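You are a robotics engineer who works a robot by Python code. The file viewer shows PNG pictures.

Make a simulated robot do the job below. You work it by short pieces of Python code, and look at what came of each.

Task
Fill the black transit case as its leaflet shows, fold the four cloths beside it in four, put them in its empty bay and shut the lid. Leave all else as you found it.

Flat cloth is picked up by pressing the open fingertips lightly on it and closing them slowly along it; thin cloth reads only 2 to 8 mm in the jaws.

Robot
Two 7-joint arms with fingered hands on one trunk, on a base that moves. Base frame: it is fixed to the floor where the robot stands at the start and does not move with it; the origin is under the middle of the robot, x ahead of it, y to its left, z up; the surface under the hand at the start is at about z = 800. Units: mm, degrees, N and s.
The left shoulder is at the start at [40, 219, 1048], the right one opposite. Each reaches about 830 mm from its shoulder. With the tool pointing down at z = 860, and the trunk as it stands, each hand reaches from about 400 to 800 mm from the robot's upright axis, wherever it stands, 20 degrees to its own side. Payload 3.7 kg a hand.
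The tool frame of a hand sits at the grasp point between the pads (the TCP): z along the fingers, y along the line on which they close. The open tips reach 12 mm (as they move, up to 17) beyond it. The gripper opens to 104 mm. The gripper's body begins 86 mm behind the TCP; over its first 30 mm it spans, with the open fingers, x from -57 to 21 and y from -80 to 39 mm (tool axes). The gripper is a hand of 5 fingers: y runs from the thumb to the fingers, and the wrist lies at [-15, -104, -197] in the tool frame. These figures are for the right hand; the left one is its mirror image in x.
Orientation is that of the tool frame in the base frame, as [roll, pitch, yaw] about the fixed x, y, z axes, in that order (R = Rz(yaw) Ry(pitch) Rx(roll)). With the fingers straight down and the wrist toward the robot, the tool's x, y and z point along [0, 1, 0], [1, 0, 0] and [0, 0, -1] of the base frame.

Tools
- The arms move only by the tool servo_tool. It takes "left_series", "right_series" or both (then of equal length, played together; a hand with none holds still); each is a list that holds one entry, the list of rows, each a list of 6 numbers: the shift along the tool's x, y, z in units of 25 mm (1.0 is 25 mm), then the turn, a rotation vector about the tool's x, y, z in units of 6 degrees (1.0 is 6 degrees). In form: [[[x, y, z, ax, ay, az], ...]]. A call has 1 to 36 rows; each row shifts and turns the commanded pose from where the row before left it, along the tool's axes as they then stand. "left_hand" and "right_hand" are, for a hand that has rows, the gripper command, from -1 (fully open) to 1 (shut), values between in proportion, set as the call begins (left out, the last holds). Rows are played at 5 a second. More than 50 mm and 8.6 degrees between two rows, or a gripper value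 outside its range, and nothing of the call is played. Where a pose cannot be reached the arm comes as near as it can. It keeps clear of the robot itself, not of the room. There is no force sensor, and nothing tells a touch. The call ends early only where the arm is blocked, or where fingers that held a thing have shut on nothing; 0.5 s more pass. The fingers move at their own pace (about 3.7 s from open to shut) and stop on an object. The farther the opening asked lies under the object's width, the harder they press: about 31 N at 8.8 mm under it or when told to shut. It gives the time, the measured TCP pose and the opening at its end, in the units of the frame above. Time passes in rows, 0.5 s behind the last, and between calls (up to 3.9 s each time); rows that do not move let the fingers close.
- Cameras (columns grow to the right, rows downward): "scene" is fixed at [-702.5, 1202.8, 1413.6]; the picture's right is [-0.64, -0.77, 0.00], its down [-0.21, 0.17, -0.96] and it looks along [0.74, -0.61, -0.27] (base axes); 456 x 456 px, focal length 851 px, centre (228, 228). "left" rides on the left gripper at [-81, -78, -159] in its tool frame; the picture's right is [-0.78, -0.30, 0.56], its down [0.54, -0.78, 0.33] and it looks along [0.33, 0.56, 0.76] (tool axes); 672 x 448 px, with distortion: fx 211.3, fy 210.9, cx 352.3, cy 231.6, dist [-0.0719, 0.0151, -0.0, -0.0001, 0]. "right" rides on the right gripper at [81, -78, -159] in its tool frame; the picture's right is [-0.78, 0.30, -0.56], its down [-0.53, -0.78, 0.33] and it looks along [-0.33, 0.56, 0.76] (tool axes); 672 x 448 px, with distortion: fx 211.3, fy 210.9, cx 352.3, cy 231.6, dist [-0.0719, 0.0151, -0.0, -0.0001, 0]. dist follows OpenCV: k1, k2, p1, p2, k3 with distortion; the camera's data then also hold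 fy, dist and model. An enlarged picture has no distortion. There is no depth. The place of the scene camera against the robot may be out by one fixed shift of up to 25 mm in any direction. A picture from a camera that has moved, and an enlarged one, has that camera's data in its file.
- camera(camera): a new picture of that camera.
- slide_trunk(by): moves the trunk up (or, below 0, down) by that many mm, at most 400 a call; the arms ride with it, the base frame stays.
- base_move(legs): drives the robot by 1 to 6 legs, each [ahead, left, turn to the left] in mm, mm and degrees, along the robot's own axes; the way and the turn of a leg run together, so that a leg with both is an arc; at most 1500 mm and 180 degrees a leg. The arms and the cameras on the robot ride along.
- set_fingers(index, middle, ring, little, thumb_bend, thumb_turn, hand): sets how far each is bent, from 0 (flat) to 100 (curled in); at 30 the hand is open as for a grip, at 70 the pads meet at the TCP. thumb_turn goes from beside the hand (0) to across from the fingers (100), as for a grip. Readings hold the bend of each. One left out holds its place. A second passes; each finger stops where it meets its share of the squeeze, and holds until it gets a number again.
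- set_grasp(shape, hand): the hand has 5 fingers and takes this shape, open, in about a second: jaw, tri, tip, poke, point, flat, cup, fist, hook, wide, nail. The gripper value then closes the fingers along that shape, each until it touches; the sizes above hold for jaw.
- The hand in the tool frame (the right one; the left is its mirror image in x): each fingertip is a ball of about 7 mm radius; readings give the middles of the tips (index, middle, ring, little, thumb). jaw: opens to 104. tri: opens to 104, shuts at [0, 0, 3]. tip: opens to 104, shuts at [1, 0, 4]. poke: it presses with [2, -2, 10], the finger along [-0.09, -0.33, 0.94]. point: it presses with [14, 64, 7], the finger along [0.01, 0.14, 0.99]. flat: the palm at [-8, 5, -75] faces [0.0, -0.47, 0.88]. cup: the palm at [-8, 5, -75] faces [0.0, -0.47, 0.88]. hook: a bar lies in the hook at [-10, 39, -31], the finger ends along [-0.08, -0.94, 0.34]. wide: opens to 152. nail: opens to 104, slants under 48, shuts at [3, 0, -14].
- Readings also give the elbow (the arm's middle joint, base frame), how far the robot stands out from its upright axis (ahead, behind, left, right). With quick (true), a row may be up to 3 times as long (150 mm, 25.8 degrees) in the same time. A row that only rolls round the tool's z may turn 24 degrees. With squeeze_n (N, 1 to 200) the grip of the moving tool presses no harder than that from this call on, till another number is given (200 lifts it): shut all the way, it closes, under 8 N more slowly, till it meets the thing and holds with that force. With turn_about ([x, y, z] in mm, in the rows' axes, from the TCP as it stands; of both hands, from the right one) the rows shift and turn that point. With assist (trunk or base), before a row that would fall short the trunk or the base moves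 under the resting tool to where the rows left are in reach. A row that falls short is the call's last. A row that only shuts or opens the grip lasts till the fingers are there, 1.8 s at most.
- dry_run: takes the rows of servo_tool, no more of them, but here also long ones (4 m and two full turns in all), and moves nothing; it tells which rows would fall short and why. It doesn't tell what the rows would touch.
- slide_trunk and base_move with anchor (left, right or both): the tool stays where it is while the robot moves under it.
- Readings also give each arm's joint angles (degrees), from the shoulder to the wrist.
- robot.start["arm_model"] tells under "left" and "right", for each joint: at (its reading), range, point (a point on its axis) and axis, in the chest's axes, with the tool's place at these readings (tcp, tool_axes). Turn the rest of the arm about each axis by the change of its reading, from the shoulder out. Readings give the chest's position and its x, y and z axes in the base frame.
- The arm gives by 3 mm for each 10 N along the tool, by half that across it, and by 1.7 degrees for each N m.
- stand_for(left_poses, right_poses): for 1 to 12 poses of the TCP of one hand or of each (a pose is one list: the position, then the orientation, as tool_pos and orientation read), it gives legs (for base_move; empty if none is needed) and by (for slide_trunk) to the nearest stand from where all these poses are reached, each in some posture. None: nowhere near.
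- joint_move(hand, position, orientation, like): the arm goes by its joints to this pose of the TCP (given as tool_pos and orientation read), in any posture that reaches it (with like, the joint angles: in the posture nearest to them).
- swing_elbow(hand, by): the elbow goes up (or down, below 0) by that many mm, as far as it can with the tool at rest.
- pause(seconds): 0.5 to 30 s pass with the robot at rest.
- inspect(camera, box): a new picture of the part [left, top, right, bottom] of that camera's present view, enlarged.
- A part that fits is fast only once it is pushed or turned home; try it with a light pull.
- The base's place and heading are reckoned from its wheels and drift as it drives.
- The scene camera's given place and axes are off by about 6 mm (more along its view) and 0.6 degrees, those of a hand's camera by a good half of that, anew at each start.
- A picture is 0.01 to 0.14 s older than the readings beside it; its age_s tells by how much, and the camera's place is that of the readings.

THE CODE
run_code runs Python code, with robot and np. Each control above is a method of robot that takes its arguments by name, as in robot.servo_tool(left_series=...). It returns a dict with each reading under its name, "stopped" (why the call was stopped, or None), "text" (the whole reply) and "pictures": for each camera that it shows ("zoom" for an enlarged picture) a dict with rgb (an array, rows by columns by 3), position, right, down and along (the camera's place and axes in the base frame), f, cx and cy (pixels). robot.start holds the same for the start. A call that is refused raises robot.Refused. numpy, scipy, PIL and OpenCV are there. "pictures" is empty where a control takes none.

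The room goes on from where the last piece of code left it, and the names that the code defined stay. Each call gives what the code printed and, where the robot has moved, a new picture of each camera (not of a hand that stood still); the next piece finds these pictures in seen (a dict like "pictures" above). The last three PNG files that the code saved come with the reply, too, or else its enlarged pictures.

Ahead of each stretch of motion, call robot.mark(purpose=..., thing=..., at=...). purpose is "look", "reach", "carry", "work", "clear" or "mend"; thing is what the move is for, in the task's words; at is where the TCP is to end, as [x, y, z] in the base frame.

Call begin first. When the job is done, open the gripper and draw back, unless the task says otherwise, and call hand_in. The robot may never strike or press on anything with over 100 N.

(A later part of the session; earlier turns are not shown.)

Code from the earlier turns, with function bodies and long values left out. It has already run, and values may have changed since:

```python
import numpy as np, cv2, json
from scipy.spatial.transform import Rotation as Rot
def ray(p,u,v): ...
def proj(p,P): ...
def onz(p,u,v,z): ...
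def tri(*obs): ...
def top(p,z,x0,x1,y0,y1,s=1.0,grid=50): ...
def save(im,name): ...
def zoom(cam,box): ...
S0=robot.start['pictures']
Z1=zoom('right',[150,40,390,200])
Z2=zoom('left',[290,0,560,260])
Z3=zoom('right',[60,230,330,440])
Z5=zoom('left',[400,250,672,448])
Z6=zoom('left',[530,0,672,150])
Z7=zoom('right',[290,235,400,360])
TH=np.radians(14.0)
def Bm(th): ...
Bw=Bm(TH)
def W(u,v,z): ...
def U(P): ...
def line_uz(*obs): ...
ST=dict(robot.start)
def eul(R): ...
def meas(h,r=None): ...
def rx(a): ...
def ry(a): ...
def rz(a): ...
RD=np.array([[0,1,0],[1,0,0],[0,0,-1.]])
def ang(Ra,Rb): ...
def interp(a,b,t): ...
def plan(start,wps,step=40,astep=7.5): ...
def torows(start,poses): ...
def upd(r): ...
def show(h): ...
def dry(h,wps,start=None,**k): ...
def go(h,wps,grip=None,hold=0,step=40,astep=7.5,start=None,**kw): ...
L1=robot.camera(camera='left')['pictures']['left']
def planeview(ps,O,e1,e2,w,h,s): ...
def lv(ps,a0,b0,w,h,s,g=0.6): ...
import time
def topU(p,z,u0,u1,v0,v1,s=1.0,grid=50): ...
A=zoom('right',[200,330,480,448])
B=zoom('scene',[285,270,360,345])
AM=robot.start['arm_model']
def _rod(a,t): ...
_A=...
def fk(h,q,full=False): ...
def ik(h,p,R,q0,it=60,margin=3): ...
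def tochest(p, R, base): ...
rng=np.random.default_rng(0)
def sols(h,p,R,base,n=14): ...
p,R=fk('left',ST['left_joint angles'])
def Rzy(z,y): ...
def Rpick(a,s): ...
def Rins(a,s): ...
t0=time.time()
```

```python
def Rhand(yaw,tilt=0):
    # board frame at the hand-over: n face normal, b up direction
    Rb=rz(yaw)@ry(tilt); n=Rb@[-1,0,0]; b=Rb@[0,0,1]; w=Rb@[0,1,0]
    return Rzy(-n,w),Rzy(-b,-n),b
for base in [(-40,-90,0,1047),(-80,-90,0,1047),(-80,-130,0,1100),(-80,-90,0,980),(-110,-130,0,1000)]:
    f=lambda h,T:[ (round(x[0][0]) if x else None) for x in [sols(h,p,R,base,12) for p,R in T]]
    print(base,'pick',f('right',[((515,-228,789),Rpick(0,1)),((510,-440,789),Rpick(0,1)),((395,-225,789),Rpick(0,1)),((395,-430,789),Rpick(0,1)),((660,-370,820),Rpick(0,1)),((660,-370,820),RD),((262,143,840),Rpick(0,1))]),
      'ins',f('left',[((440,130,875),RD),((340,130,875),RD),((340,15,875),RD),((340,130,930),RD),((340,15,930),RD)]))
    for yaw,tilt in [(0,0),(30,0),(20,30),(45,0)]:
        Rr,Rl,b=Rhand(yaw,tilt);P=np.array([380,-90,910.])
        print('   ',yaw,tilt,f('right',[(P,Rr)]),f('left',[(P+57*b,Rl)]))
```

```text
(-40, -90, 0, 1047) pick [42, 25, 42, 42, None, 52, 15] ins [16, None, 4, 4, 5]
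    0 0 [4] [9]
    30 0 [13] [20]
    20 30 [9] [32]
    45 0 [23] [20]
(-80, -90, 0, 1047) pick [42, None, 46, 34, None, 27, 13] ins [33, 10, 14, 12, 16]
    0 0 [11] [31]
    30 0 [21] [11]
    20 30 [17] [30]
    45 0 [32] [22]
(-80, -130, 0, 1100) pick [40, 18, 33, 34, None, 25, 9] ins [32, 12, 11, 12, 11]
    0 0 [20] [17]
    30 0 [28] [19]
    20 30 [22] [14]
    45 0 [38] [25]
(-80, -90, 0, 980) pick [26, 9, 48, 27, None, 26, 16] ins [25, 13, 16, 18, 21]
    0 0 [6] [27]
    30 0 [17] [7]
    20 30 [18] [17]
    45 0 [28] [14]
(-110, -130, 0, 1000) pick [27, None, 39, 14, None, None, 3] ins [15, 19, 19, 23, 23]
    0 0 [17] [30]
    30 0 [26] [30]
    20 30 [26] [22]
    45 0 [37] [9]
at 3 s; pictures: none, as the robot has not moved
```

```python
def base_to(u,v,hd=0.0,**kw):
    x,y,h=ST['robot x, y, heading'];T=W(u,v,0)[:2];th=np.radians(np.degrees(TH)+hd-h)
    d=rz(-h)[:2,:2]@(T-[x,y])
    V=np.eye(2) if abs(th)<1e-4 else np.array([[np.sin(th),-(1-np.cos(th))],[1-np.cos(th),np.sin(th)]])/th
    d=np.linalg.solve(V,d)
    r=upd(robot.base_move(legs=[[float(d[0]),float(d[1]),float(np.degrees(th))]],**kw))
    print(r['stopped'],ST['robot x, y, heading'],U([*ST['robot x, y, heading'][:2],0]),ST['stands out'],ST['chest position']);return r
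robot.mark(purpose="reach",thing="relay boards",at=[float(x) for x in W(353,-72,1156)])
r=base_to(-70,-130)
show('left');show('right')
```

```text
None [-43.1, -139.1, 14.0] [ -75.5 -124.5    0. ] [670.0, 400.0, 520.0, 290.0] [-36.9, -142.3, 1047.0]
left uvz [ 525.8  332.  1171. ] eul [180.   -0.1 103.6] gap 103.7 q [-43.0, 146.8, 43.3, 29.7, 121.9, -77.8, 1.5] elbow [ 166.5  249.9 1237. ] t 4.8
right uvz [ 352.1  -75.1 1155.8] eul [-179.9    0.5   89.5] gap 103.7 q [128.4, 5.3, -77.1, 81.1, -90.8, 103.5, -104.2] elbow [ 212.8 -361.2 1248.1] t 4.8
at 5 s; pictures: scene, right, left
```

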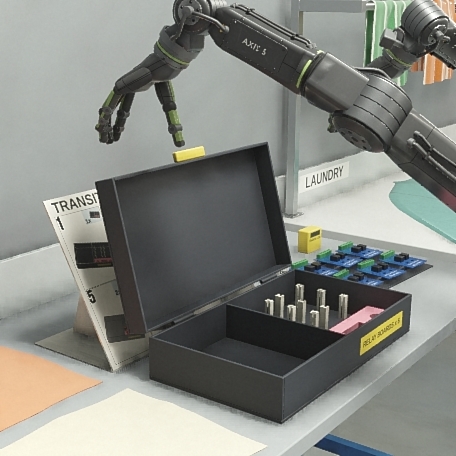

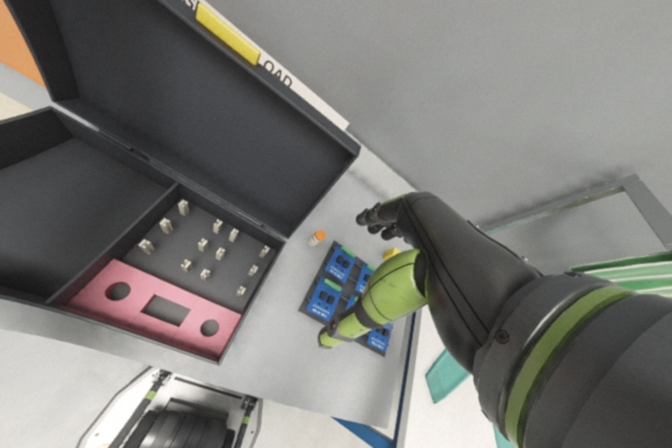

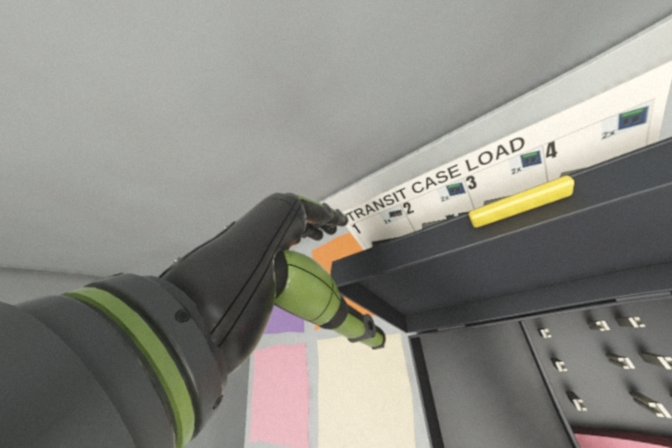

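```python
A=zoom('scene',[270,170,450,350]);B=zoom('right',[290,130,470,370]);C=zoom('right',[110,170,310,370])
S1={k:v for k,v in seen.items()}
```

```text
at 5 s; pictures: 034_zoom.png, 035_zoom.png, 036_zoom.png
```

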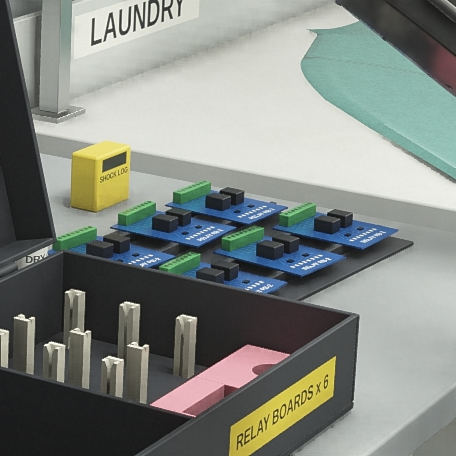

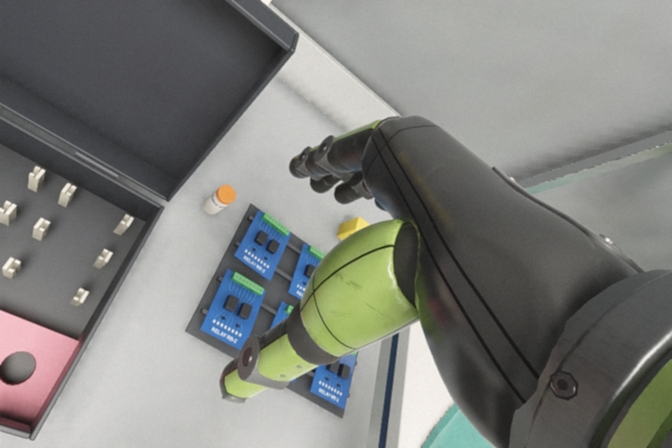

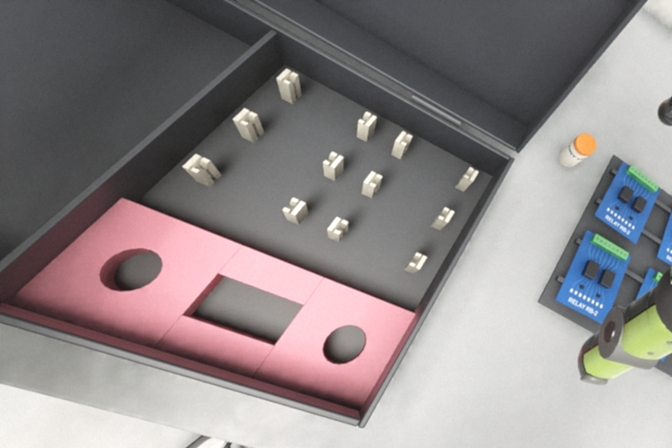

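```python
def P_(u,v,z,R,*st): return (W(u,v,z),Bw@R)+tuple(st)
def resample(start,wps,n):
    pts=[start]+[(np.asarray(w[0],float),w[1]) for w in wps]
    L=np.array([max(np.linalg.norm(b[0]-a[0])/40,ang(a[1],b[1])/7.5,1e-6) for a,b in zip(pts,pts[1:])]);c=np.r_[0,np.cumsum(L)]
    out=[]
    for i in range(1,n+1):
        s=c[-1]*i/n;k=min(np.searchsorted(c,s,side='left')-1,len(L)-1);k=max(k,0);out.append(interp(pts[k],pts[k+1],(s-c[k])/L[k]))
    return out
def rows2(lw,rw,step=40,astep=7.5,hold=0,ls=None,rs=None):
    sl,sr=ls or meas('left'),rs or meas('right');pl,pr=plan(sl,lw,step,astep),plan(sr,rw,step,astep)
    n=max(len(pl),len(pr))
    if len(pl)<n: pl=resample(sl,lw,n) if all(len(w)==2 for w in lw) else pl+[pl[-1]]*(n-len(pl))
    if len(pr)<n: pr=resample(sr,rw,n) if all(len(w)==2 for w in rw) else pr+[pr[-1]]*(n-len(pr))
    return torows(sl,pl)+[[0.]*6]*hold,torows(sr,pr)+[[0.]*6]*hold,pl[-1],pr[-1]
def dry2(lw,rw,**k):
    a,b,_,_=rows2(lw,rw,**k);print(len(a),robot.dry_run(left_series=[a[:36]],right_series=[b[:36]])['text'])
def go2(lw,rw,lg=None,rg=None,step=40,astep=7.5,hold=0,ls=None,rs=None,**kw):
    a,b,el,er=rows2(lw,rw,step,astep,hold,ls,rs);first=True
    while a:
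        k=dict(left_series=[a[:36]],right_series=[b[:36]]);a=a[36:];b=b[36:]
        if first and lg is not None:k['left_hand']=float(lg)
        if first and rg is not None:k['right_hand']=float(rg)
        r=upd(robot.servo_tool(**k,**kw));first=False
        if r['stopped']: print('STOPPED',r['stopped']);break
    for h,e in (('left',el),('right',er)):
        show(h);p,R=meas(h);print('  err',U(p-e[0]),round(ang(R,e[1]),1))
    return r
RP=Rpick(0,1)
lw=[P_(440,250,1165,RD),P_(375,60,1060,RD)]
rw=[P_(410,-225,900,RP)]
dry2(lw,rw)
```

```text
13 right hand would fall short: row 9, 10, 11, 12, 13 (row 9: joint 7 at its end (1 is at the shoulder); short by 4.0 mm and 1.0 degrees; another posture of the arm reaches the last pose; with assist the robot looks for a place from which the rows are in reach)
left fingertips at the last pose, as now bent (base frame): [[406.0, 158.0, 1057.0], [403.0, 174.0, 1056.0], [400.0, 191.0, 1060.0], [393.0, 205.0, 1079.0], [291.0, 135.0, 1058.0]]
right fingertips at the last pose, as now bent (base frame): [[432.0, -65.0, 898.0], [448.0, -60.0, 897.0], [465.0, -56.0, 901.0], [480.0, -54.0, 920.0], [466.0, -177.0, 899.0]]
at 5 s; pictures: scene
```

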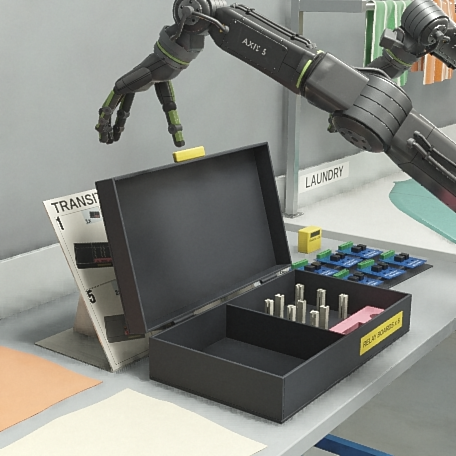

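```python
def curbase():
    c=U(ST['chest position']);return (c[0],c[1],ST['robot x, y, heading'][2]-np.degrees(TH),c[2])
base=curbase();print(base)
def lst(h,p,R,n=60,top=10):
    s=sols(h,p,R,curbase(),n);seenq=[]
    for m,q,e in s:
        if all(np.abs(q-x).max()>25 for x in seenq):
            seenq.append(q);print('  ',round(m),q.round(0),'elbow',e.round(0))
            if len(seenq)>=top:break
print('pick near');lst('right',(410,-225,789),RP)
print('pick far right');lst('right',(510,-440,789),RP)
Rr,Rl,b=Rhand(30,0);print('hand');lst('right',(380,-90,910),Rr)
print('left hand');lst('left',(380,-90,967),Rl)
print('left ins');lst('left',(340,130,875),RD)
```

```text
(np.float64(-70.22939804341699), np.float64(-129.14616390144656), np.float64(0.0), np.float64(1047.0))
pick near
   53 [ 82.  40. -90.  90. 111. -58. -49.] elbow [ 222. -540. 1013.]
   44 [  89.   40. -100.   90.  -62.   53.  128.] elbow [ 226. -538. 1040.]
   37 [ 60.  35. -57.  90.  91. -78. -45.] elbow [ 209. -518.  923.]
   37 [ 67.  38. -67.  90. -83.  71. 135.] elbow [ 214. -530.  951.]
   19 [  47.   23.  -32.   90. -106.   96.  133.] elbow [ 198. -463.  857.]
   17 [ 46.  21. -29.  90.  72. -98. -48.] elbow [ 197. -455.  851.]
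   13 [ 110.   31. -134.   90.  -27.   38.  107.] elbow [ 236. -501. 1132.]
pick far right
   34 [  91.   36. -113.   37.  -34.   81.   82.] elbow [ 238. -520. 1044.]
   28 [ 81.  37. -81.  37. 120. -87. -92.] elbow [ 233. -524. 1008.]
   27 [ 80.  36. -78.  37. -63.  88.  88.] elbow [ 233. -523. 1004.]
   20 [ 73.  34. -53.  37.  97. -95. -90.] elbow [ 233. -514.  977.]
   19 [ 95.   5. 126.  37.  86.  96.  52.] elbow [ 284. -395. 1061.]
   17 [ 70.  32. -41.  37. -93.  98.  90.] elbow [ 235. -505.  965.]
   12 [  67.   28.  -25.   37.   72. -103.  -91.] elbow [ 239. -490.  952.]
   7 [  94.   34. -125.   37.  157.  -79. -101.] elbow [ 241. -515. 1056.]
   7 [  83.    1.   89.   37.  -55. -108. -125.] elbow [ 284. -379. 1011.]
   3 [  99.   30. -144.   37.   -6.   78.   73.] elbow [ 248. -501. 1074.]
hand
   20 [ 70.  45. -93. 124. -47. -14.  27.] elbow [ 193. -562.  965.]
   20 [ 61.  45. -82. 124. -24. -10.  -1.] elbow [ 179. -561.  932.]
   20 [  43.   41.  -62.  124. -136.   13.  104.] elbow [ 148. -544.  869.]
   20 [ 54.  44. -75. 124.   5.  -9. -32.] elbow [ 168. -557.  909.]
   20 [  29.   32.  -44.  124. -117.   26.   76.] elbow [ 115. -506.  811.]
   20 [  10.   -0.  -15.  124. -117.   62.   51.] elbow [  45. -344.  738.]
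   20 [ 41.  40. -60. 124.  48. -15. -81.] elbow [ 145. -541.  863.]
   20 [  23.   26.  -37.  124.   65.  -33. -111.] elbow [  98. -480.  787.]
   13 [ 104.   33. -134.  124.  114.   42. -117.] elbow [ 238. -513. 1101.]
   11 [   8.  -12.   -7.  124.   60.  -74. -136.] elbow [  31. -280.  743.]
left hand
   32 [ 133.   13. -114.  106.  -86.   83.  -64.] elbow [ 205.  139. 1255.]
   29 [ 130.   14. -112.  106.   92.  -86.  116.] elbow [ 212.  144. 1245.]
   5 [ 107.   17.  -87.  106.   75. -110.  113.] elbow [ 264.  163. 1142.]
   4 [ 107.   17.  -86.  106. -106.  111.  -67.] elbow [ 264.  163. 1140.]
left ins
   9 [ 135.   69. -135.  135. -116.   62. -109.] elbow [  68.  379. 1128.]
   9 [  55.   69.  -45.  135. -122.   87. -123.] elbow [ 80. 380. 989.]
   9 [ 58.  70. -48. 135.  59. -86.  58.] elbow [ 79. 381. 996.]
   9 [ 38.  58. -23. 135.  53. -98.  49.] elbow [ 92. 354. 924.]
   9 [-30. 119.  26. 135.  64. -52.  77.] elbow [  67.  360. 1180.]
   9 [ -21.  136.   10.  135. -119.   35.  -91.] elbow [  72.  305. 1256.]
   9 [  35.   52.  -16.  135. -130.  104. -136.] elbow [ 98. 335. 895.]
   9 [  82.   74.  -76.  135. -119.   78. -118.] elbow [  74.  388. 1039.]
   8 [-58. 107.  61. 135.  63. -67.  68.] elbow [  69.  385. 1098.]
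   3 [ 142.   66. -144.  135.   64.  -58.   73.] elbow [  67.  373. 1149.]
at 5 s; pictures: none, as the robot has not moved
```

```python
def tobench(p,R=None,base=None):
    base=base or curbase();Rb=rz(base[2]);pp=Rb@p+[base[0],base[1],base[3]]
    return pp if R is None else (pp,Rb@R)
def jsim(h,q1,n=10):
    q0=np.array(ST[h+'_joint angles'])
    for t in np.linspace(0,1,n+1):
        p,R,P,A=fk(h,q0+(np.array(q1)-q0)*t,True);pp,RR=tobench(p,R)
        cam=pp+RR@[81 if h=='right' else -81,-78,-159]
        print(round(t,1),'tcp',pp.round(0),'z',RR[:,2].round(1),'wrist',tobench(P[5]).round(0),'elb',tobench(P[3]).round(0),'cam',cam.round(0))
for q in ([82,40,-90,90,111,-58,-49],[89,40,-100,90,-62,53,128]):
    q1,ok=ik('right',*tochest((410,-225,920),RP,curbase()),q);print(q1,ok);jsim('right',q1)
```

```text
[ 95.2  39.9 -84.7  89.6 118.  -70.4 -42.2] True
0.0 tcp [ 352.  -76. 1158.] z [ 0. -0. -1.] wrist [ 247.  -89. 1355.] elb [ 216. -361. 1248.] cam [ 274.    6. 1316.]
0.1 tcp [ 304.  -17. 1141.] z [-0.3  0.3 -0.9] wrist [ 276. -112. 1342.] elb [ 226. -380. 1232.] cam [ 283.   -6. 1335.]
0.2 tcp [ 260.   28. 1178.] z [-0.6  0.6 -0.5] wrist [ 302. -135. 1325.] elb [ 235. -399. 1216.] cam [ 315.  -33. 1354.]
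0.3 tcp [ 257.   46. 1252.] z [-0.7  0.7  0. ] wrist [ 327. -159. 1306.] elb [ 241. -418. 1198.] cam [ 368.  -74. 1356.]
0.4 tcp [ 310.   34. 1324.] z [-0.4  0.7  0.6] wrist [ 350. -183. 1284.] elb [ 245. -436. 1180.] cam [ 427. -122. 1327.]
0.5 tcp [ 407.   -7. 1353.] z [0.1 0.6 0.8] wrist [ 370. -207. 1260.] elb [ 247. -455. 1161.] cam [ 470. -169. 1266.]
0.6 tcp [ 512.  -63. 1314.] z [0.6 0.4 0.7] wrist [ 387. -231. 1234.] elb [ 247. -472. 1143.] cam [ 481. -209. 1188.]
0.7 tcp [ 580. -121. 1213.] z [1.  0.2 0.2] wrist [ 401. -256. 1207.] elb [ 245. -490. 1124.] cam [ 457. -238. 1117.]
0.8 tcp [ 582. -168. 1085.] z [ 0.9  0.  -0.4] wrist [ 413. -280. 1178.] elb [ 240. -507. 1106.] cam [ 411. -259. 1073.]
0.9 tcp [ 517. -200.  975.] z [ 0.6  0.  -0.8] wrist [ 420. -305. 1148.] elb [ 233. -523. 1088.] cam [ 362. -279. 1063.]
1.0 tcp [ 410. -225.  920.] z [ 0.  0. -1.] wrist [ 425. -329. 1117.] elb [ 224. -539. 1072.] cam [ 329. -303. 1079.]
[102.1  39.9 -95.   89.6 -55.4  65.5 134.5] True
0.0 tcp [ 352.  -76. 1158.] z [ 0. -0. -1.] wrist [ 247.  -89. 1355.] elb [ 216. -361. 1248.] cam [ 274.    6. 1316.]
0.1 tcp [ 370.  -72. 1142.] z [-0.   0.3 -1. ] wrist [ 275. -111. 1341.] elb [ 224. -380. 1235.] cam [ 332.  -22. 1326.]
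0.2 tcp [ 392.  -75. 1128.] z [ 0.   0.6 -0.8] wrist [ 302. -133. 1324.] elb [ 231. -399. 1222.] cam [ 386.  -68. 1323.]
0.3 tcp [ 415.  -85. 1112.] z [ 0.2  0.7 -0.7] wrist [ 327. -156. 1305.] elb [ 236. -418. 1207.] cam [ 429. -128. 1302.]
0.4 tcp [ 436. -102. 1093.] z [ 0.3  0.7 -0.6] wrist [ 349. -180. 1284.] elb [ 239. -436. 1192.] cam [ 454. -191. 1265.]
0.5 tcp [ 453. -126. 1067.] z [ 0.5  0.7 -0.5] wrist [ 369. -204. 1260.] elb [ 241. -454. 1176.] cam [ 456. -250. 1218.]
0.6 tcp [ 461. -153. 1037.] z [ 0.7  0.5 -0.6] wrist [ 387. -229. 1234.] elb [ 240. -472. 1161.] cam [ 437. -295. 1168.]
0.7 tcp [ 459. -179. 1004.] z [ 0.7  0.3 -0.7] wrist [ 401. -254. 1207.] elb [ 238. -490. 1145.] cam [ 404. -322. 1125.]
0.8 tcp [ 448. -202.  971.] z [ 0.6  0.1 -0.8] wrist [ 412. -279. 1178.] elb [ 234. -507. 1129.] cam [ 367. -328. 1095.]
0.9 tcp [ 430. -217.  942.] z [ 0.3 -0.  -0.9] wrist [ 420. -304. 1148.] elb [ 228. -523. 1114.] cam [ 339. -319. 1081.]
1.0 tcp [ 410. -225.  920.] z [ 0.  0. -1.] wrist [ 425. -329. 1117.] elb [ 220. -539. 1099.] cam [ 329. -303. 1079.]
at 5 s; pictures: none, as the robot has not moved
```

```python
def dryL(h,wps):
    s=meas(h);rows=torows(s,plan(s,wps,step=130,astep=25));t=robot.dry_run(**{h+'_series':[rows]})['text'];print(len(rows),t.split('\n')[0])
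for yaw,tilt,P in [(30,0,(380,-60,950)),(20,25,(370,-20,970)),(30,30,(370,0,970))]:
    Rr,Rl,b=Rhand(yaw,tilt);PL=np.array(P)+55*b
    dryL('left',[P_(440,250,1165,RD),P_(375,60,1080,RD),P_(*PL,Rl),P_(440,15,960,RD),P_(440,15,875,RD),P_(375,60,1080,RD),P_(*PL,Rl),P_(340,15,960,RD),P_(340,15,875,RD),P_(340,130,960,RD),P_(340,130,875,RD),P_(*PL,Rl)])
    print(yaw,tilt);lst('left',PL,Rl,top=6);print();lst('right',P,Rr,top=5)
```

```text
20 left hand would fall short: row 5, 6, 12, 13, 20 (row 5: the arm would meet the other arm; short by 62.0 mm and 14.0 degrees; the last pose is in reach with the trunk moved by 100.0 mm; with assist the robot looks for a place from which the rows are in reach)
30 0
   26 [ 144.   15. -121.  107.  101.  -78.  108.] elbow [ 162.  153. 1292.]
   11 [ 119.   22.  -93.  107.   83. -104.  109.] elbow [ 233.  190. 1193.]
   10 [118.  22. -92. 107. -97. 105. -71.] elbow [ 235.  190. 1190.]

   19 [ 80.  40. -97. 125. -31. -20.  19.] elbow [ 222. -538. 1002.]
   19 [ 66.  39. -80. 125.  -0. -17. -19.] elbow [ 206. -536.  944.]
   19 [  87.   39. -104.  125.  140.   23. -149.] elbow [ 228. -534. 1028.]
   19 [ 52.  36. -65. 125.  31. -20. -58.] elbow [ 185. -522.  888.]
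   19 [  19.    4.  -25.  125. -124.   56.   66.] elbow [  92. -363.  754.]
20 left hand would fall short: row 5, 12, 20 (row 5: joint 2 at its end (1 is at the shoulder); short by 9.0 mm and 3.0 degrees; another posture of the arm reaches the last pose; with assist the robot looks for a place from which the rows are in reach)
20 25
   29 [ 132.   29. -114.   90.  -66.   86. -106.] elbow [ 189.  224. 1233.]
   20 [122.  31. -99.  90. 105. -95.  77.] elbow [ 211.  235. 1193.]
   11 [ 146.   20. -136.   90.  132.  -72.   65.] elbow [ 152.  182. 1290.]
   8 [ 109.   31.  -80.   90.  -85.  107. -101.] elbow [ 235.  235. 1142.]
   3 [ 104.   30.  -73.   90.   90. -112.   79.] elbow [ 243.  231. 1122.]

   21 [  72.   22.  -68.  123. -141.   55.  149.] elbow [ 259. -450.  961.]
   21 [ 128.   16. -124.  123.    0.  -30.   53.] elbow [ 220. -420. 1230.]
   21 [ 96.  26. -92. 123.  33. -41.  -5.] elbow [ 263. -470. 1075.]
   21 [ 68.  20. -64. 123.  40. -58. -35.] elbow [ 255. -443.  942.]
   21 [ 44.   1. -40. 123.  35. -78. -63.] elbow [ 200. -343.  829.]
20 every row is in reach
30 30
   27 [ 134.   30. -120.   87.  -60.   87. -103.] elbow [ 180.  233. 1237.]
   12 [ 143.   24. -135.   87.  132.  -78.   70.] elbow [ 159.  204. 1275.]
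   11 [115.  35. -90.  87. -77. 104. -97.] elbow [ 217.  252. 1161.]
   9 [ 112.   35.  -87.   87.  101. -106.   84.] elbow [ 221.  251. 1152.]

   29 [  88.   24.  -81.  115. -120.   38.  143.] elbow [ 267. -462. 1038.]
   29 [  57.   10.  -48.  115. -125.   68.  120.] elbow [ 242. -389.  887.]
   29 [ 121.   19. -117.  115.   19.  -12.   28.] elbow [ 236. -438. 1198.]
   29 [ 113.   22. -108.  115.   44.  -17.   -3.] elbow [ 249. -454. 1158.]
   29 [ 78.  22. -71. 115.  60. -46. -44.] elbow [ 266. -451.  992.]
at 5 s; pictures: scene
```

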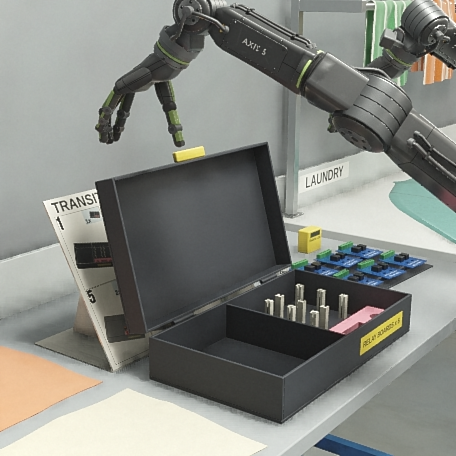

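```python
def jmove(h,p,R,like=None):
    k={} if like is None else {'like':[float(x) for x in like]}
    r=upd(robot.joint_move(hand=h,position=[float(x) for x in W(*p)],orientation=[float(x) for x in eul(Bw@R)],**k));print(r['stopped']);show(h);return r
def mark(purpose,thing,p): robot.mark(purpose=purpose,thing=thing,at=[round(float(x),1) for x in W(*p)])
mark('reach','relay board',(405,-250,930))
r=jmove('right',(405,-250,930),RP,[85,42,-88,90,112,-62,-47])
```

```text
None
right uvz [ 405.1 -250.1  930.5] eul [179.9   0.  179.9] gap 103.7 q [91.5, 42.9, -77.2, 90.6, 116.0, -75.8, -42.4] elbow [ 211.7 -552.6 1058.9] t 10.7
at 11 s; pictures: scene, right
```

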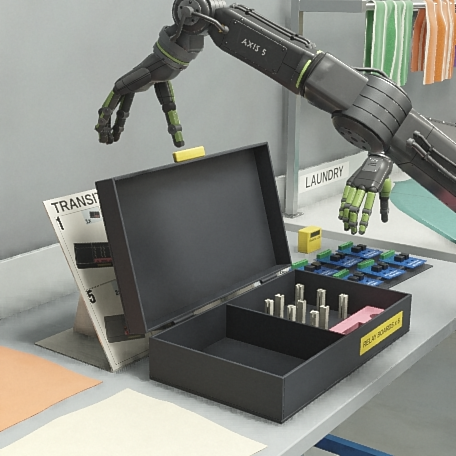

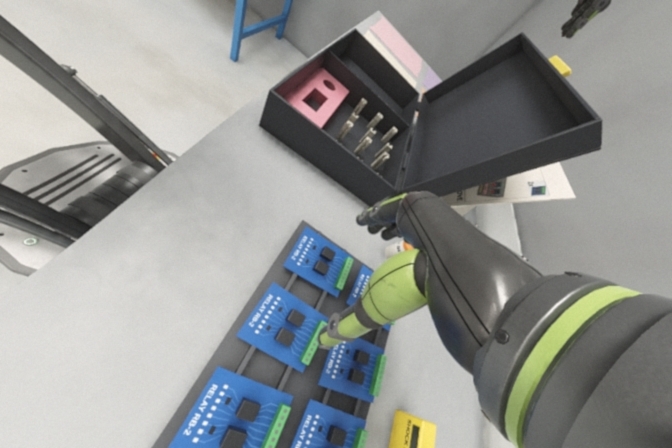

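```python
R1=seen['right']
Za=zoom('right',[265,210,385,310]);Zb=zoom('right',[225,270,375,400]);Zc=zoom('right',[380,150,560,290])
```

```text
at 11 s; pictures: 045_zoom.png, 046_zoom.png, 047_zoom.png
```

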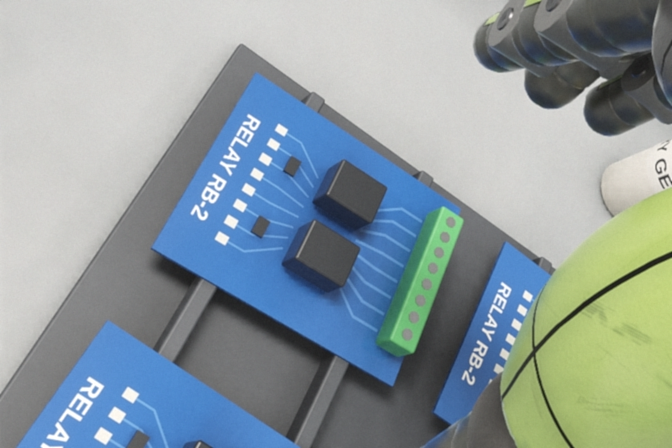

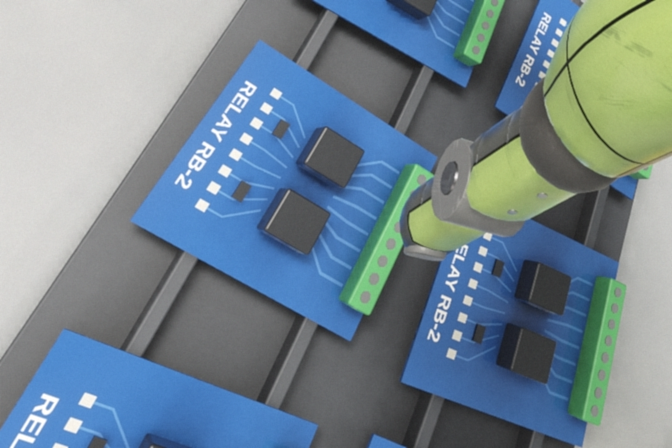

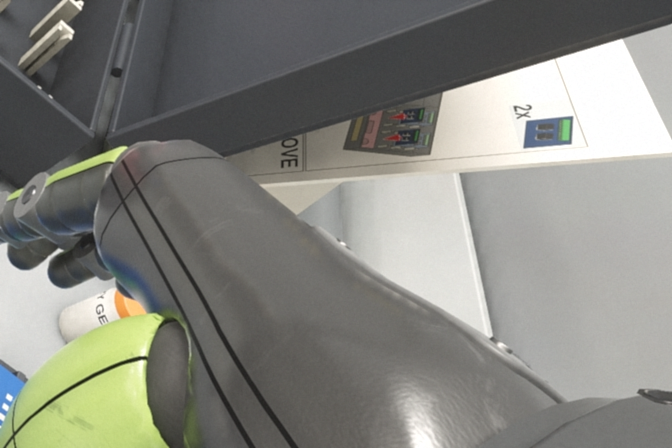

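```python
def triU(*o):
    X,e=tri(*o);return U(X).round(1),e
print('b4 BL',triU((Za,256,72),(C,557,299)),'BR',triU((Za,152,247),(C,598,322)))
print('mat',triU((Za,241,44),(C,539,299)))
print('b1 BL',triU((Za,505,242),(C,596,224)),triU((Za,434,413),(C,634,243)))
for z in (786,789,792):
    c=[U(onz(Za,*q,z)) for q in [(256,72),(152,247),(393,386)]];print(z,c,np.linalg.norm(c[0]-c[1]),np.linalg.norm(c[2]-c[1]))
    c=[U(onz(Zb,*q,z)) for q in [(260,40),(132,221),(351,340)]];print(z,c,np.linalg.norm(c[0]-c[1]),np.linalg.norm(c[2]-c[1]))
Zd=zoom('right',[290,215,340,250]);Ze=zoom('right',[280,255,345,300])
save(topU([Za,Zb,R1],789,330,600,-480,-150,3),'a.png');save(Zd['rgb'],'b.png');save(Ze['rgb'],'c.png')
```

```text
b4 BL (array([ 369.7, -173.3,  825.3]), [0.6, 0.6]) BR (array([ 368.8, -236.4,  814.5]), [0.1, 0.1])
mat (array([ 363.7, -158.6,  811. ]), [1.3, 1.3])
b1 BL (array([ 469.8, -181.2,  832. ]), [2.7, 2.7]) (array([ 472.6, -243.2,  823.1]), [0.8, 0.8])
786 [array([ 375.8, -150.3,  786. ]), array([ 373.4, -227. ,  786. ]), array([ 472.9, -229.7,  786. ])] 76.71317846051932 99.50168857794287
786 [array([ 372.6, -253.7,  786. ]), array([ 363.9, -329.8,  786. ]), array([ 462. , -341.2,  786. ])] 76.58848778457022 98.68978083443463
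789 [array([ 375.3, -152. ,  789. ]), array([ 372.9, -228. ,  789. ]), array([ 471.4, -230.7,  789. ])] 75.9518832723566 98.51424211504562
789 [array([ 372.1, -254.4,  789. ]), array([ 363.5, -329.8,  789. ]), array([ 460.6, -341.1,  789. ])] 75.82843001628147 97.71039167630246
792 [array([ 374.7, -153.8,  792. ]), array([ 372.4, -229. ,  792. ]), array([ 469.9, -231.7,  792. ])] 75.19058808419406 97.52679565214846
792 [array([ 371.6, -255.2,  792. ]), array([ 363.1, -329.8,  792. ]), array([ 459.2, -340.9,  792. ])] 75.0683722479926 96.73100251817053
at 11 s; pictures: a.png, b.png, c.png
```

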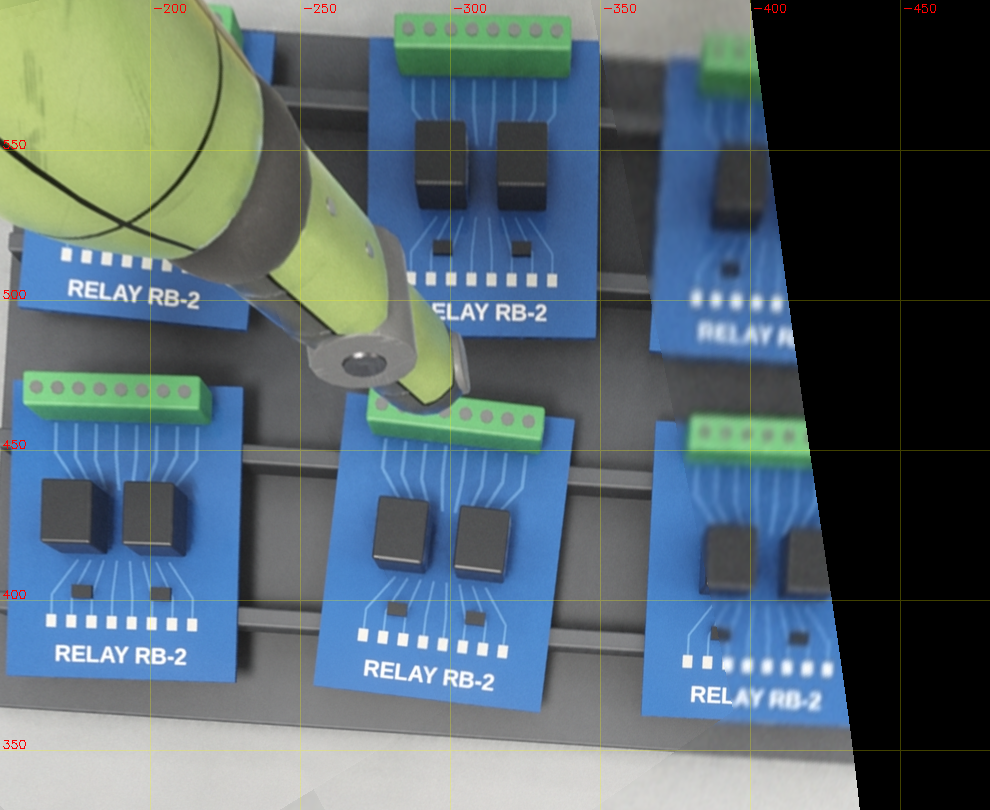

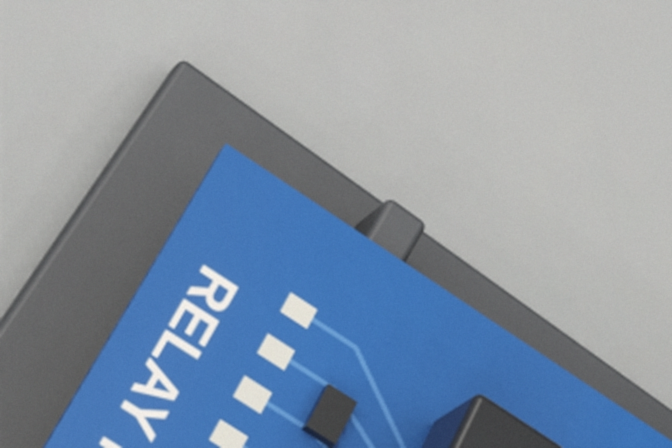

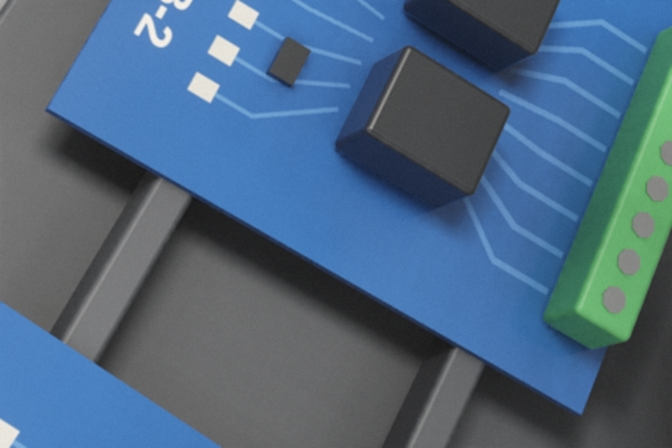

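```python
def crop(p,box,s=3,name=None,pts=()):
    l,t,r,b=box;im=cv2.resize(np.ascontiguousarray(p['rgb'][t:b,l:r]),None,fx=s,fy=s,interpolation=cv2.INTER_CUBIC)
    for q in pts: cv2.drawMarker(im,(int(round((q[0]-l+.5)*s-.5)),int(round((q[1]-t+.5)*s-.5))),(255,0,0),0,11,1)
    if name: save(im,name)
    return im
for z,n in ((800,'a.png'),(815,'b.png')):
    save(np.hstack([topU(p,z,340,600,-300,-130,2.5) for p in (Z7,C,[Za,Zb,R1])]),n)
```

```text
at 11 s; pictures: a.png, b.png
```

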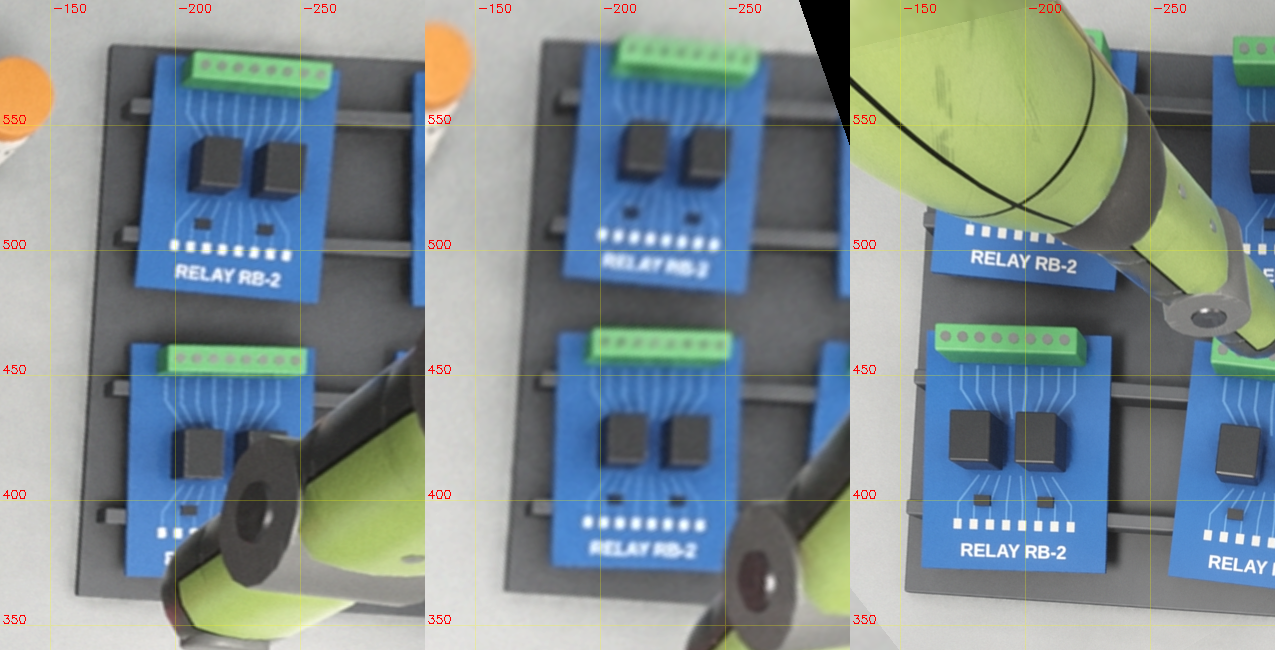

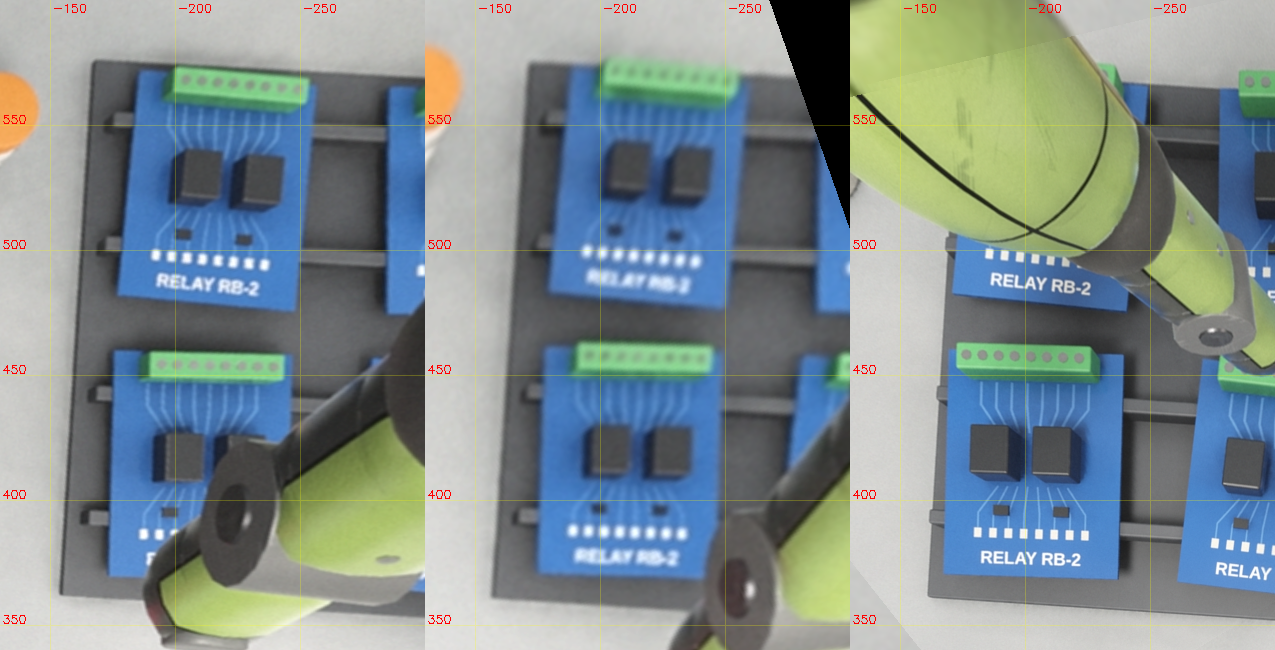

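```python
def tips(h,r=None):
    r=r or ST;p,R=meas(h,r);return np.array(r[h+'_fingertips'])@R.T+p
def drawtips(h,z,rad=7):
    im=z['rgb'].copy()
    for t in tips(h):
        c=proj(z,t);d=np.linalg.norm(t-z['position']);cv2.circle(im,(int(round(c[0])),int(round(c[1]))),int(rad*z['f']/d),(255,0,0),1);cv2.drawMarker(im,(int(round(c[0])),int(round(c[1]))),(255,0,0),0,7,1)
    return im
T1=zoom('right',[345,190,420,250]);T2=zoom('right',[300,310,375,360]);T3=zoom('left',[285,190,360,250]);T4=zoom('left',[335,310,410,360])
save(np.vstack([np.hstack([drawtips('right',T1),drawtips('right',T2)]),np.hstack([drawtips('left',T3),drawtips('left',T4)])]),'a.png')
print(ST['right_fingertips'],ST['left_fingertips'])
```

```text
[[6.0, 57.9, 2.7], [-10.5, 58.7, 4.4], [-28.7, 59.4, 0.1], [-42.6, 57.3, -19.1], [-0.2, -59.6, 2.3]] [[-5.9, 57.7, 3.1], [10.8, 59.3, 3.9], [28.0, 60.3, 0.4], [42.6, 56.8, -19.1], [0.0, -58.6, 1.8]]
at 11 s; pictures: a.png
```

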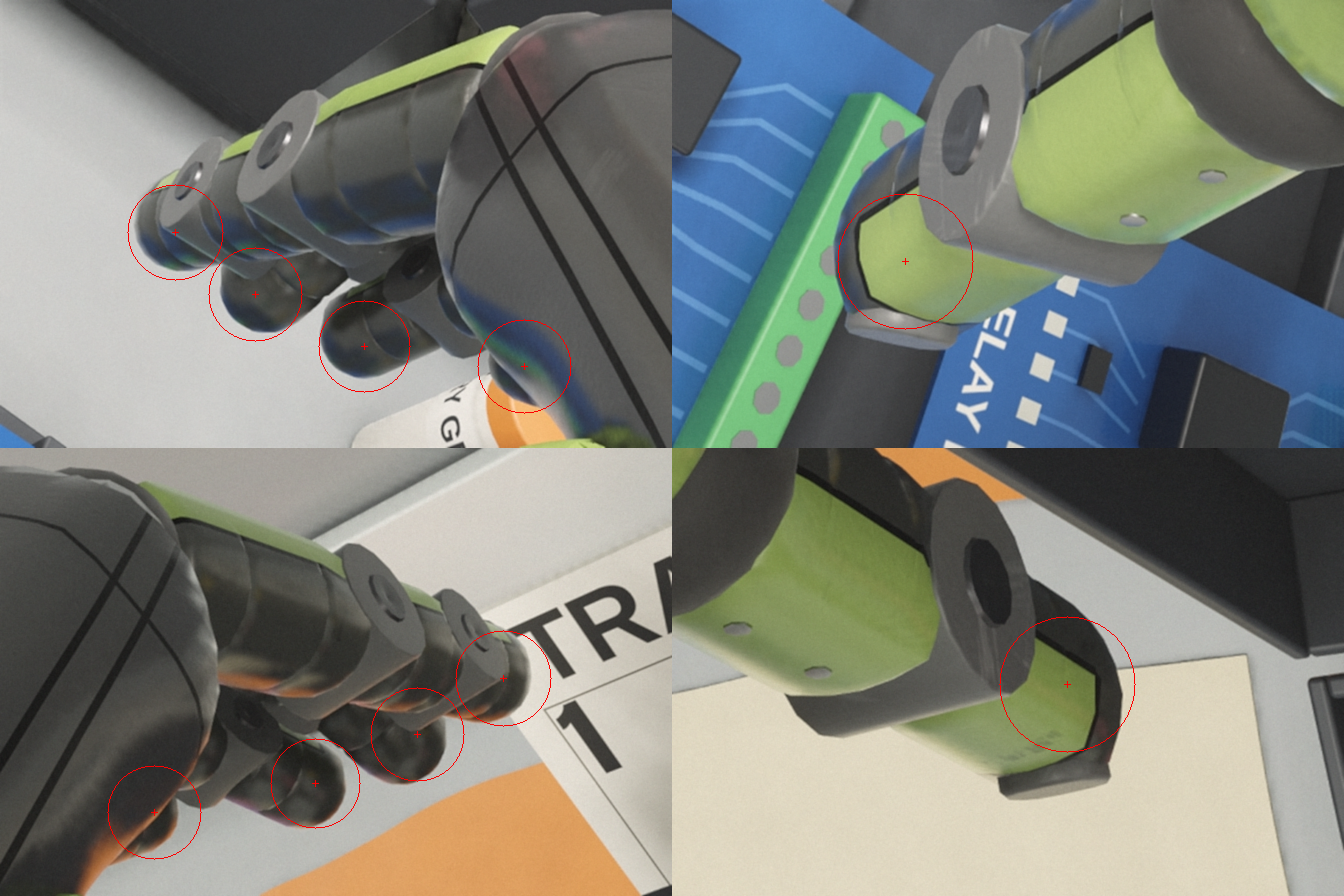

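```python
mark('reach','relay board',(408,-204,865))
r=upd(robot.set_fingers(hand='right',index=36,middle=36,ring=8,little=8,thumb_bend=36))
print(ST['right_fingertips'],ST['right_bend'],ST['right_finger_gap'],ST['right_shape'])
r=upd(robot.set_grasp(hand='left',shape='tri'))
print(ST['left_fingertips'],ST['left_bend'],ST['left_finger_gap'])
lw=[P_(440,260,1175,RD),P_(375,110,1100,RD)]
rw=[P_(409,-204,870,rz(-1.5)@RP)]
dry2(lw,rw)
```

```text
[[6.0, 51.4, 3.4], [-11.5, 50.9, 3.9], [-31.4, 89.4, -15.4], [-50.1, 70.3, -28.9], [1.3, -53.3, 2.9]] [36.0, 36.0, 8.0, 10.0, 35.0, 97.0] 89.0 fingers
[[-9.2, 57.7, 2.8], [8.7, 59.1, 3.6], [25.2, -7.2, -52.1], [37.0, -8.9, -56.6], [0.0, -58.6, 1.8]] [31.0, 30.0, 93.0, 93.0, 30.0, 97.0] 102.1
8 every row is in reach
left fingertips at the last pose, as now bent (base frame): [[394.0, 203.0, 1097.0], [391.0, 221.0, 1096.0], [323.0, 221.0, 1152.0], [318.0, 232.0, 1157.0], [279.0, 184.0, 1098.0]]
right fingertips at the last pose, as now bent (base frame): [[429.0, -50.0, 865.0], [446.0, -47.0, 865.0], [457.0, -5.0, 884.0], [479.0, -18.0, 901.0], [456.0, -150.0, 866.0]]
at 13 s; pictures: scene, right
```

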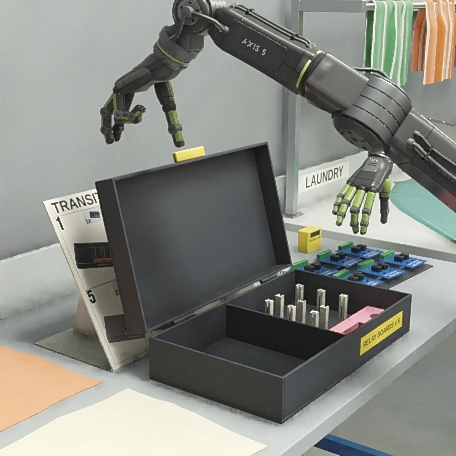

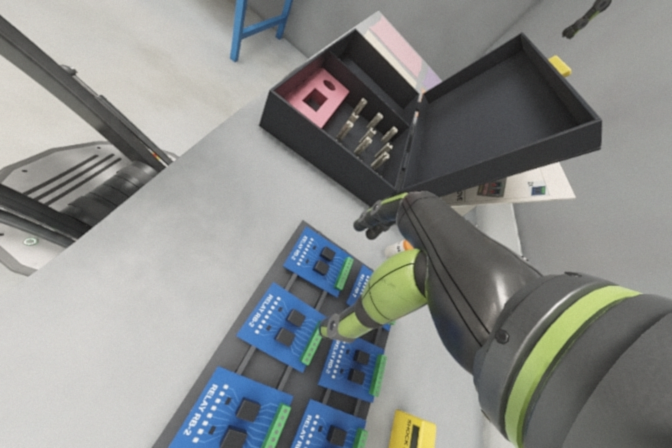

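```python
VIEWS={'R_a':[Za,Zb,Zc,R1],'R_1':[B,C,S1['right']],'R_0':[Z1,Z3,Z7,S0['right']],'L_0':[Z2,Z5,Z6,S0['left']]}
Zp0=zoom('right',[250,40,430,200]);VIEWS['R_a'].append(Zp0)
r=go2(lw,rw,lg=0.3)
R2=seen if False else None
Zr=zoom('right',[250,215,420,365]);Zl=zoom('left',[340,190,600,420]);Zp=zoom('right',[240,30,440,190])
```

```text
left uvz [ 374.5  110.5 1100.2] eul [-180.     0.1   90. ] gap 36.7 q [-13.0, 134.8, 39.9, 107.4, 112.1, -65.4, 45.4] elbow [  37.5  304.1 1267.9] t 15.8
  err [-0.5  0.5  0.2] 0.1
right uvz [ 408.5 -204.1  868.9] eul [-179.9   -0.2  178.5] gap 88.8 q [87.4, 37.7, -82.1, 91.3, 110.5, -66.6, -38.9] elbow [ 228.7 -529.  1036. ] t 15.8
  err [-0.5 -0.1 -1.1] 0.2
at 16 s; pictures: scene, right, left, 060_zoom.png, 061_zoom.png, 062_zoom.png
```

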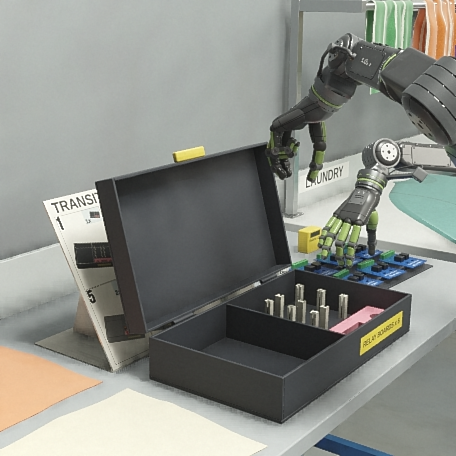

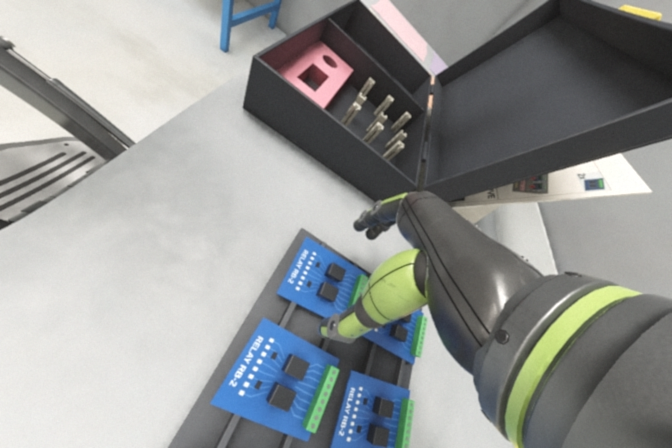

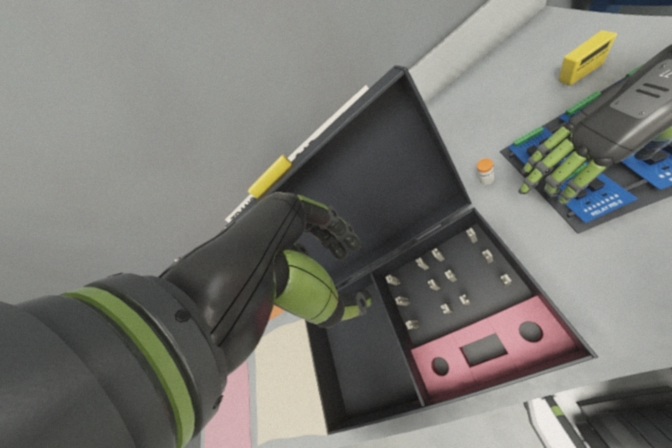

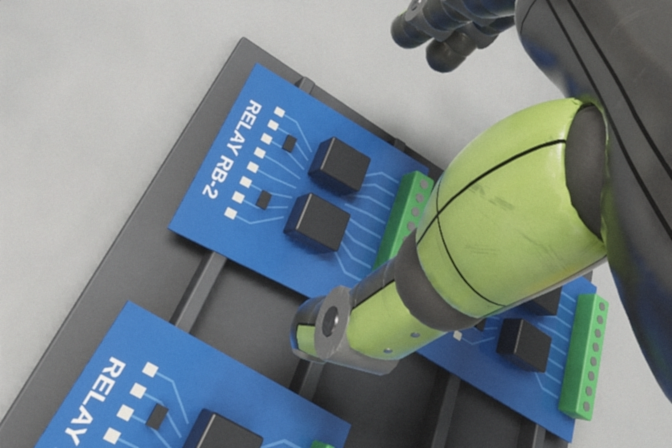

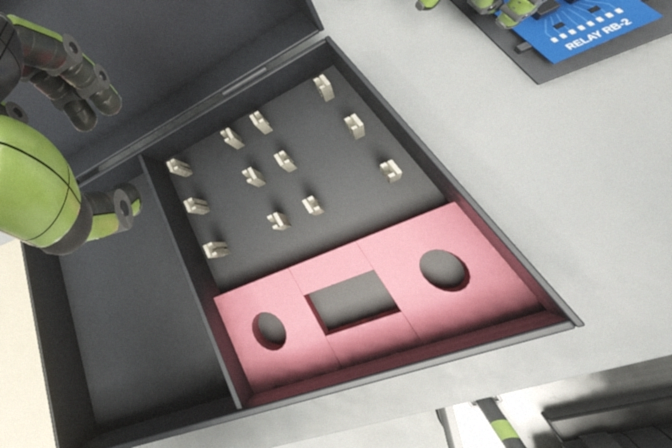

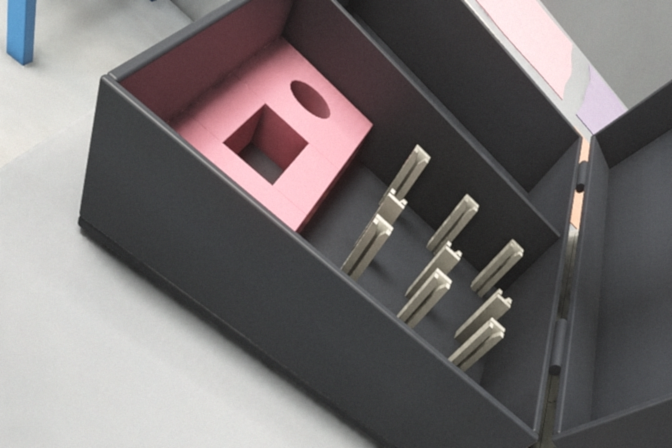

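```python
VIEWS['R_b']=[Zr,Zp,seen['right']];VIEWS['L_b']=[Zl,seen['left']]
A=zoom('left',[420,0,672,200]);VIEWS['L_b'].append(A)
save(topU(L1,800,450,1000,300,1300,1.0),'a.png');save(A['rgb'],'b.png')
save(topU(S0['left'],800,100,1000,300,1300,1.0),'c.png')
```

```text
at 16 s; pictures: a.png, b.png, c.png
```

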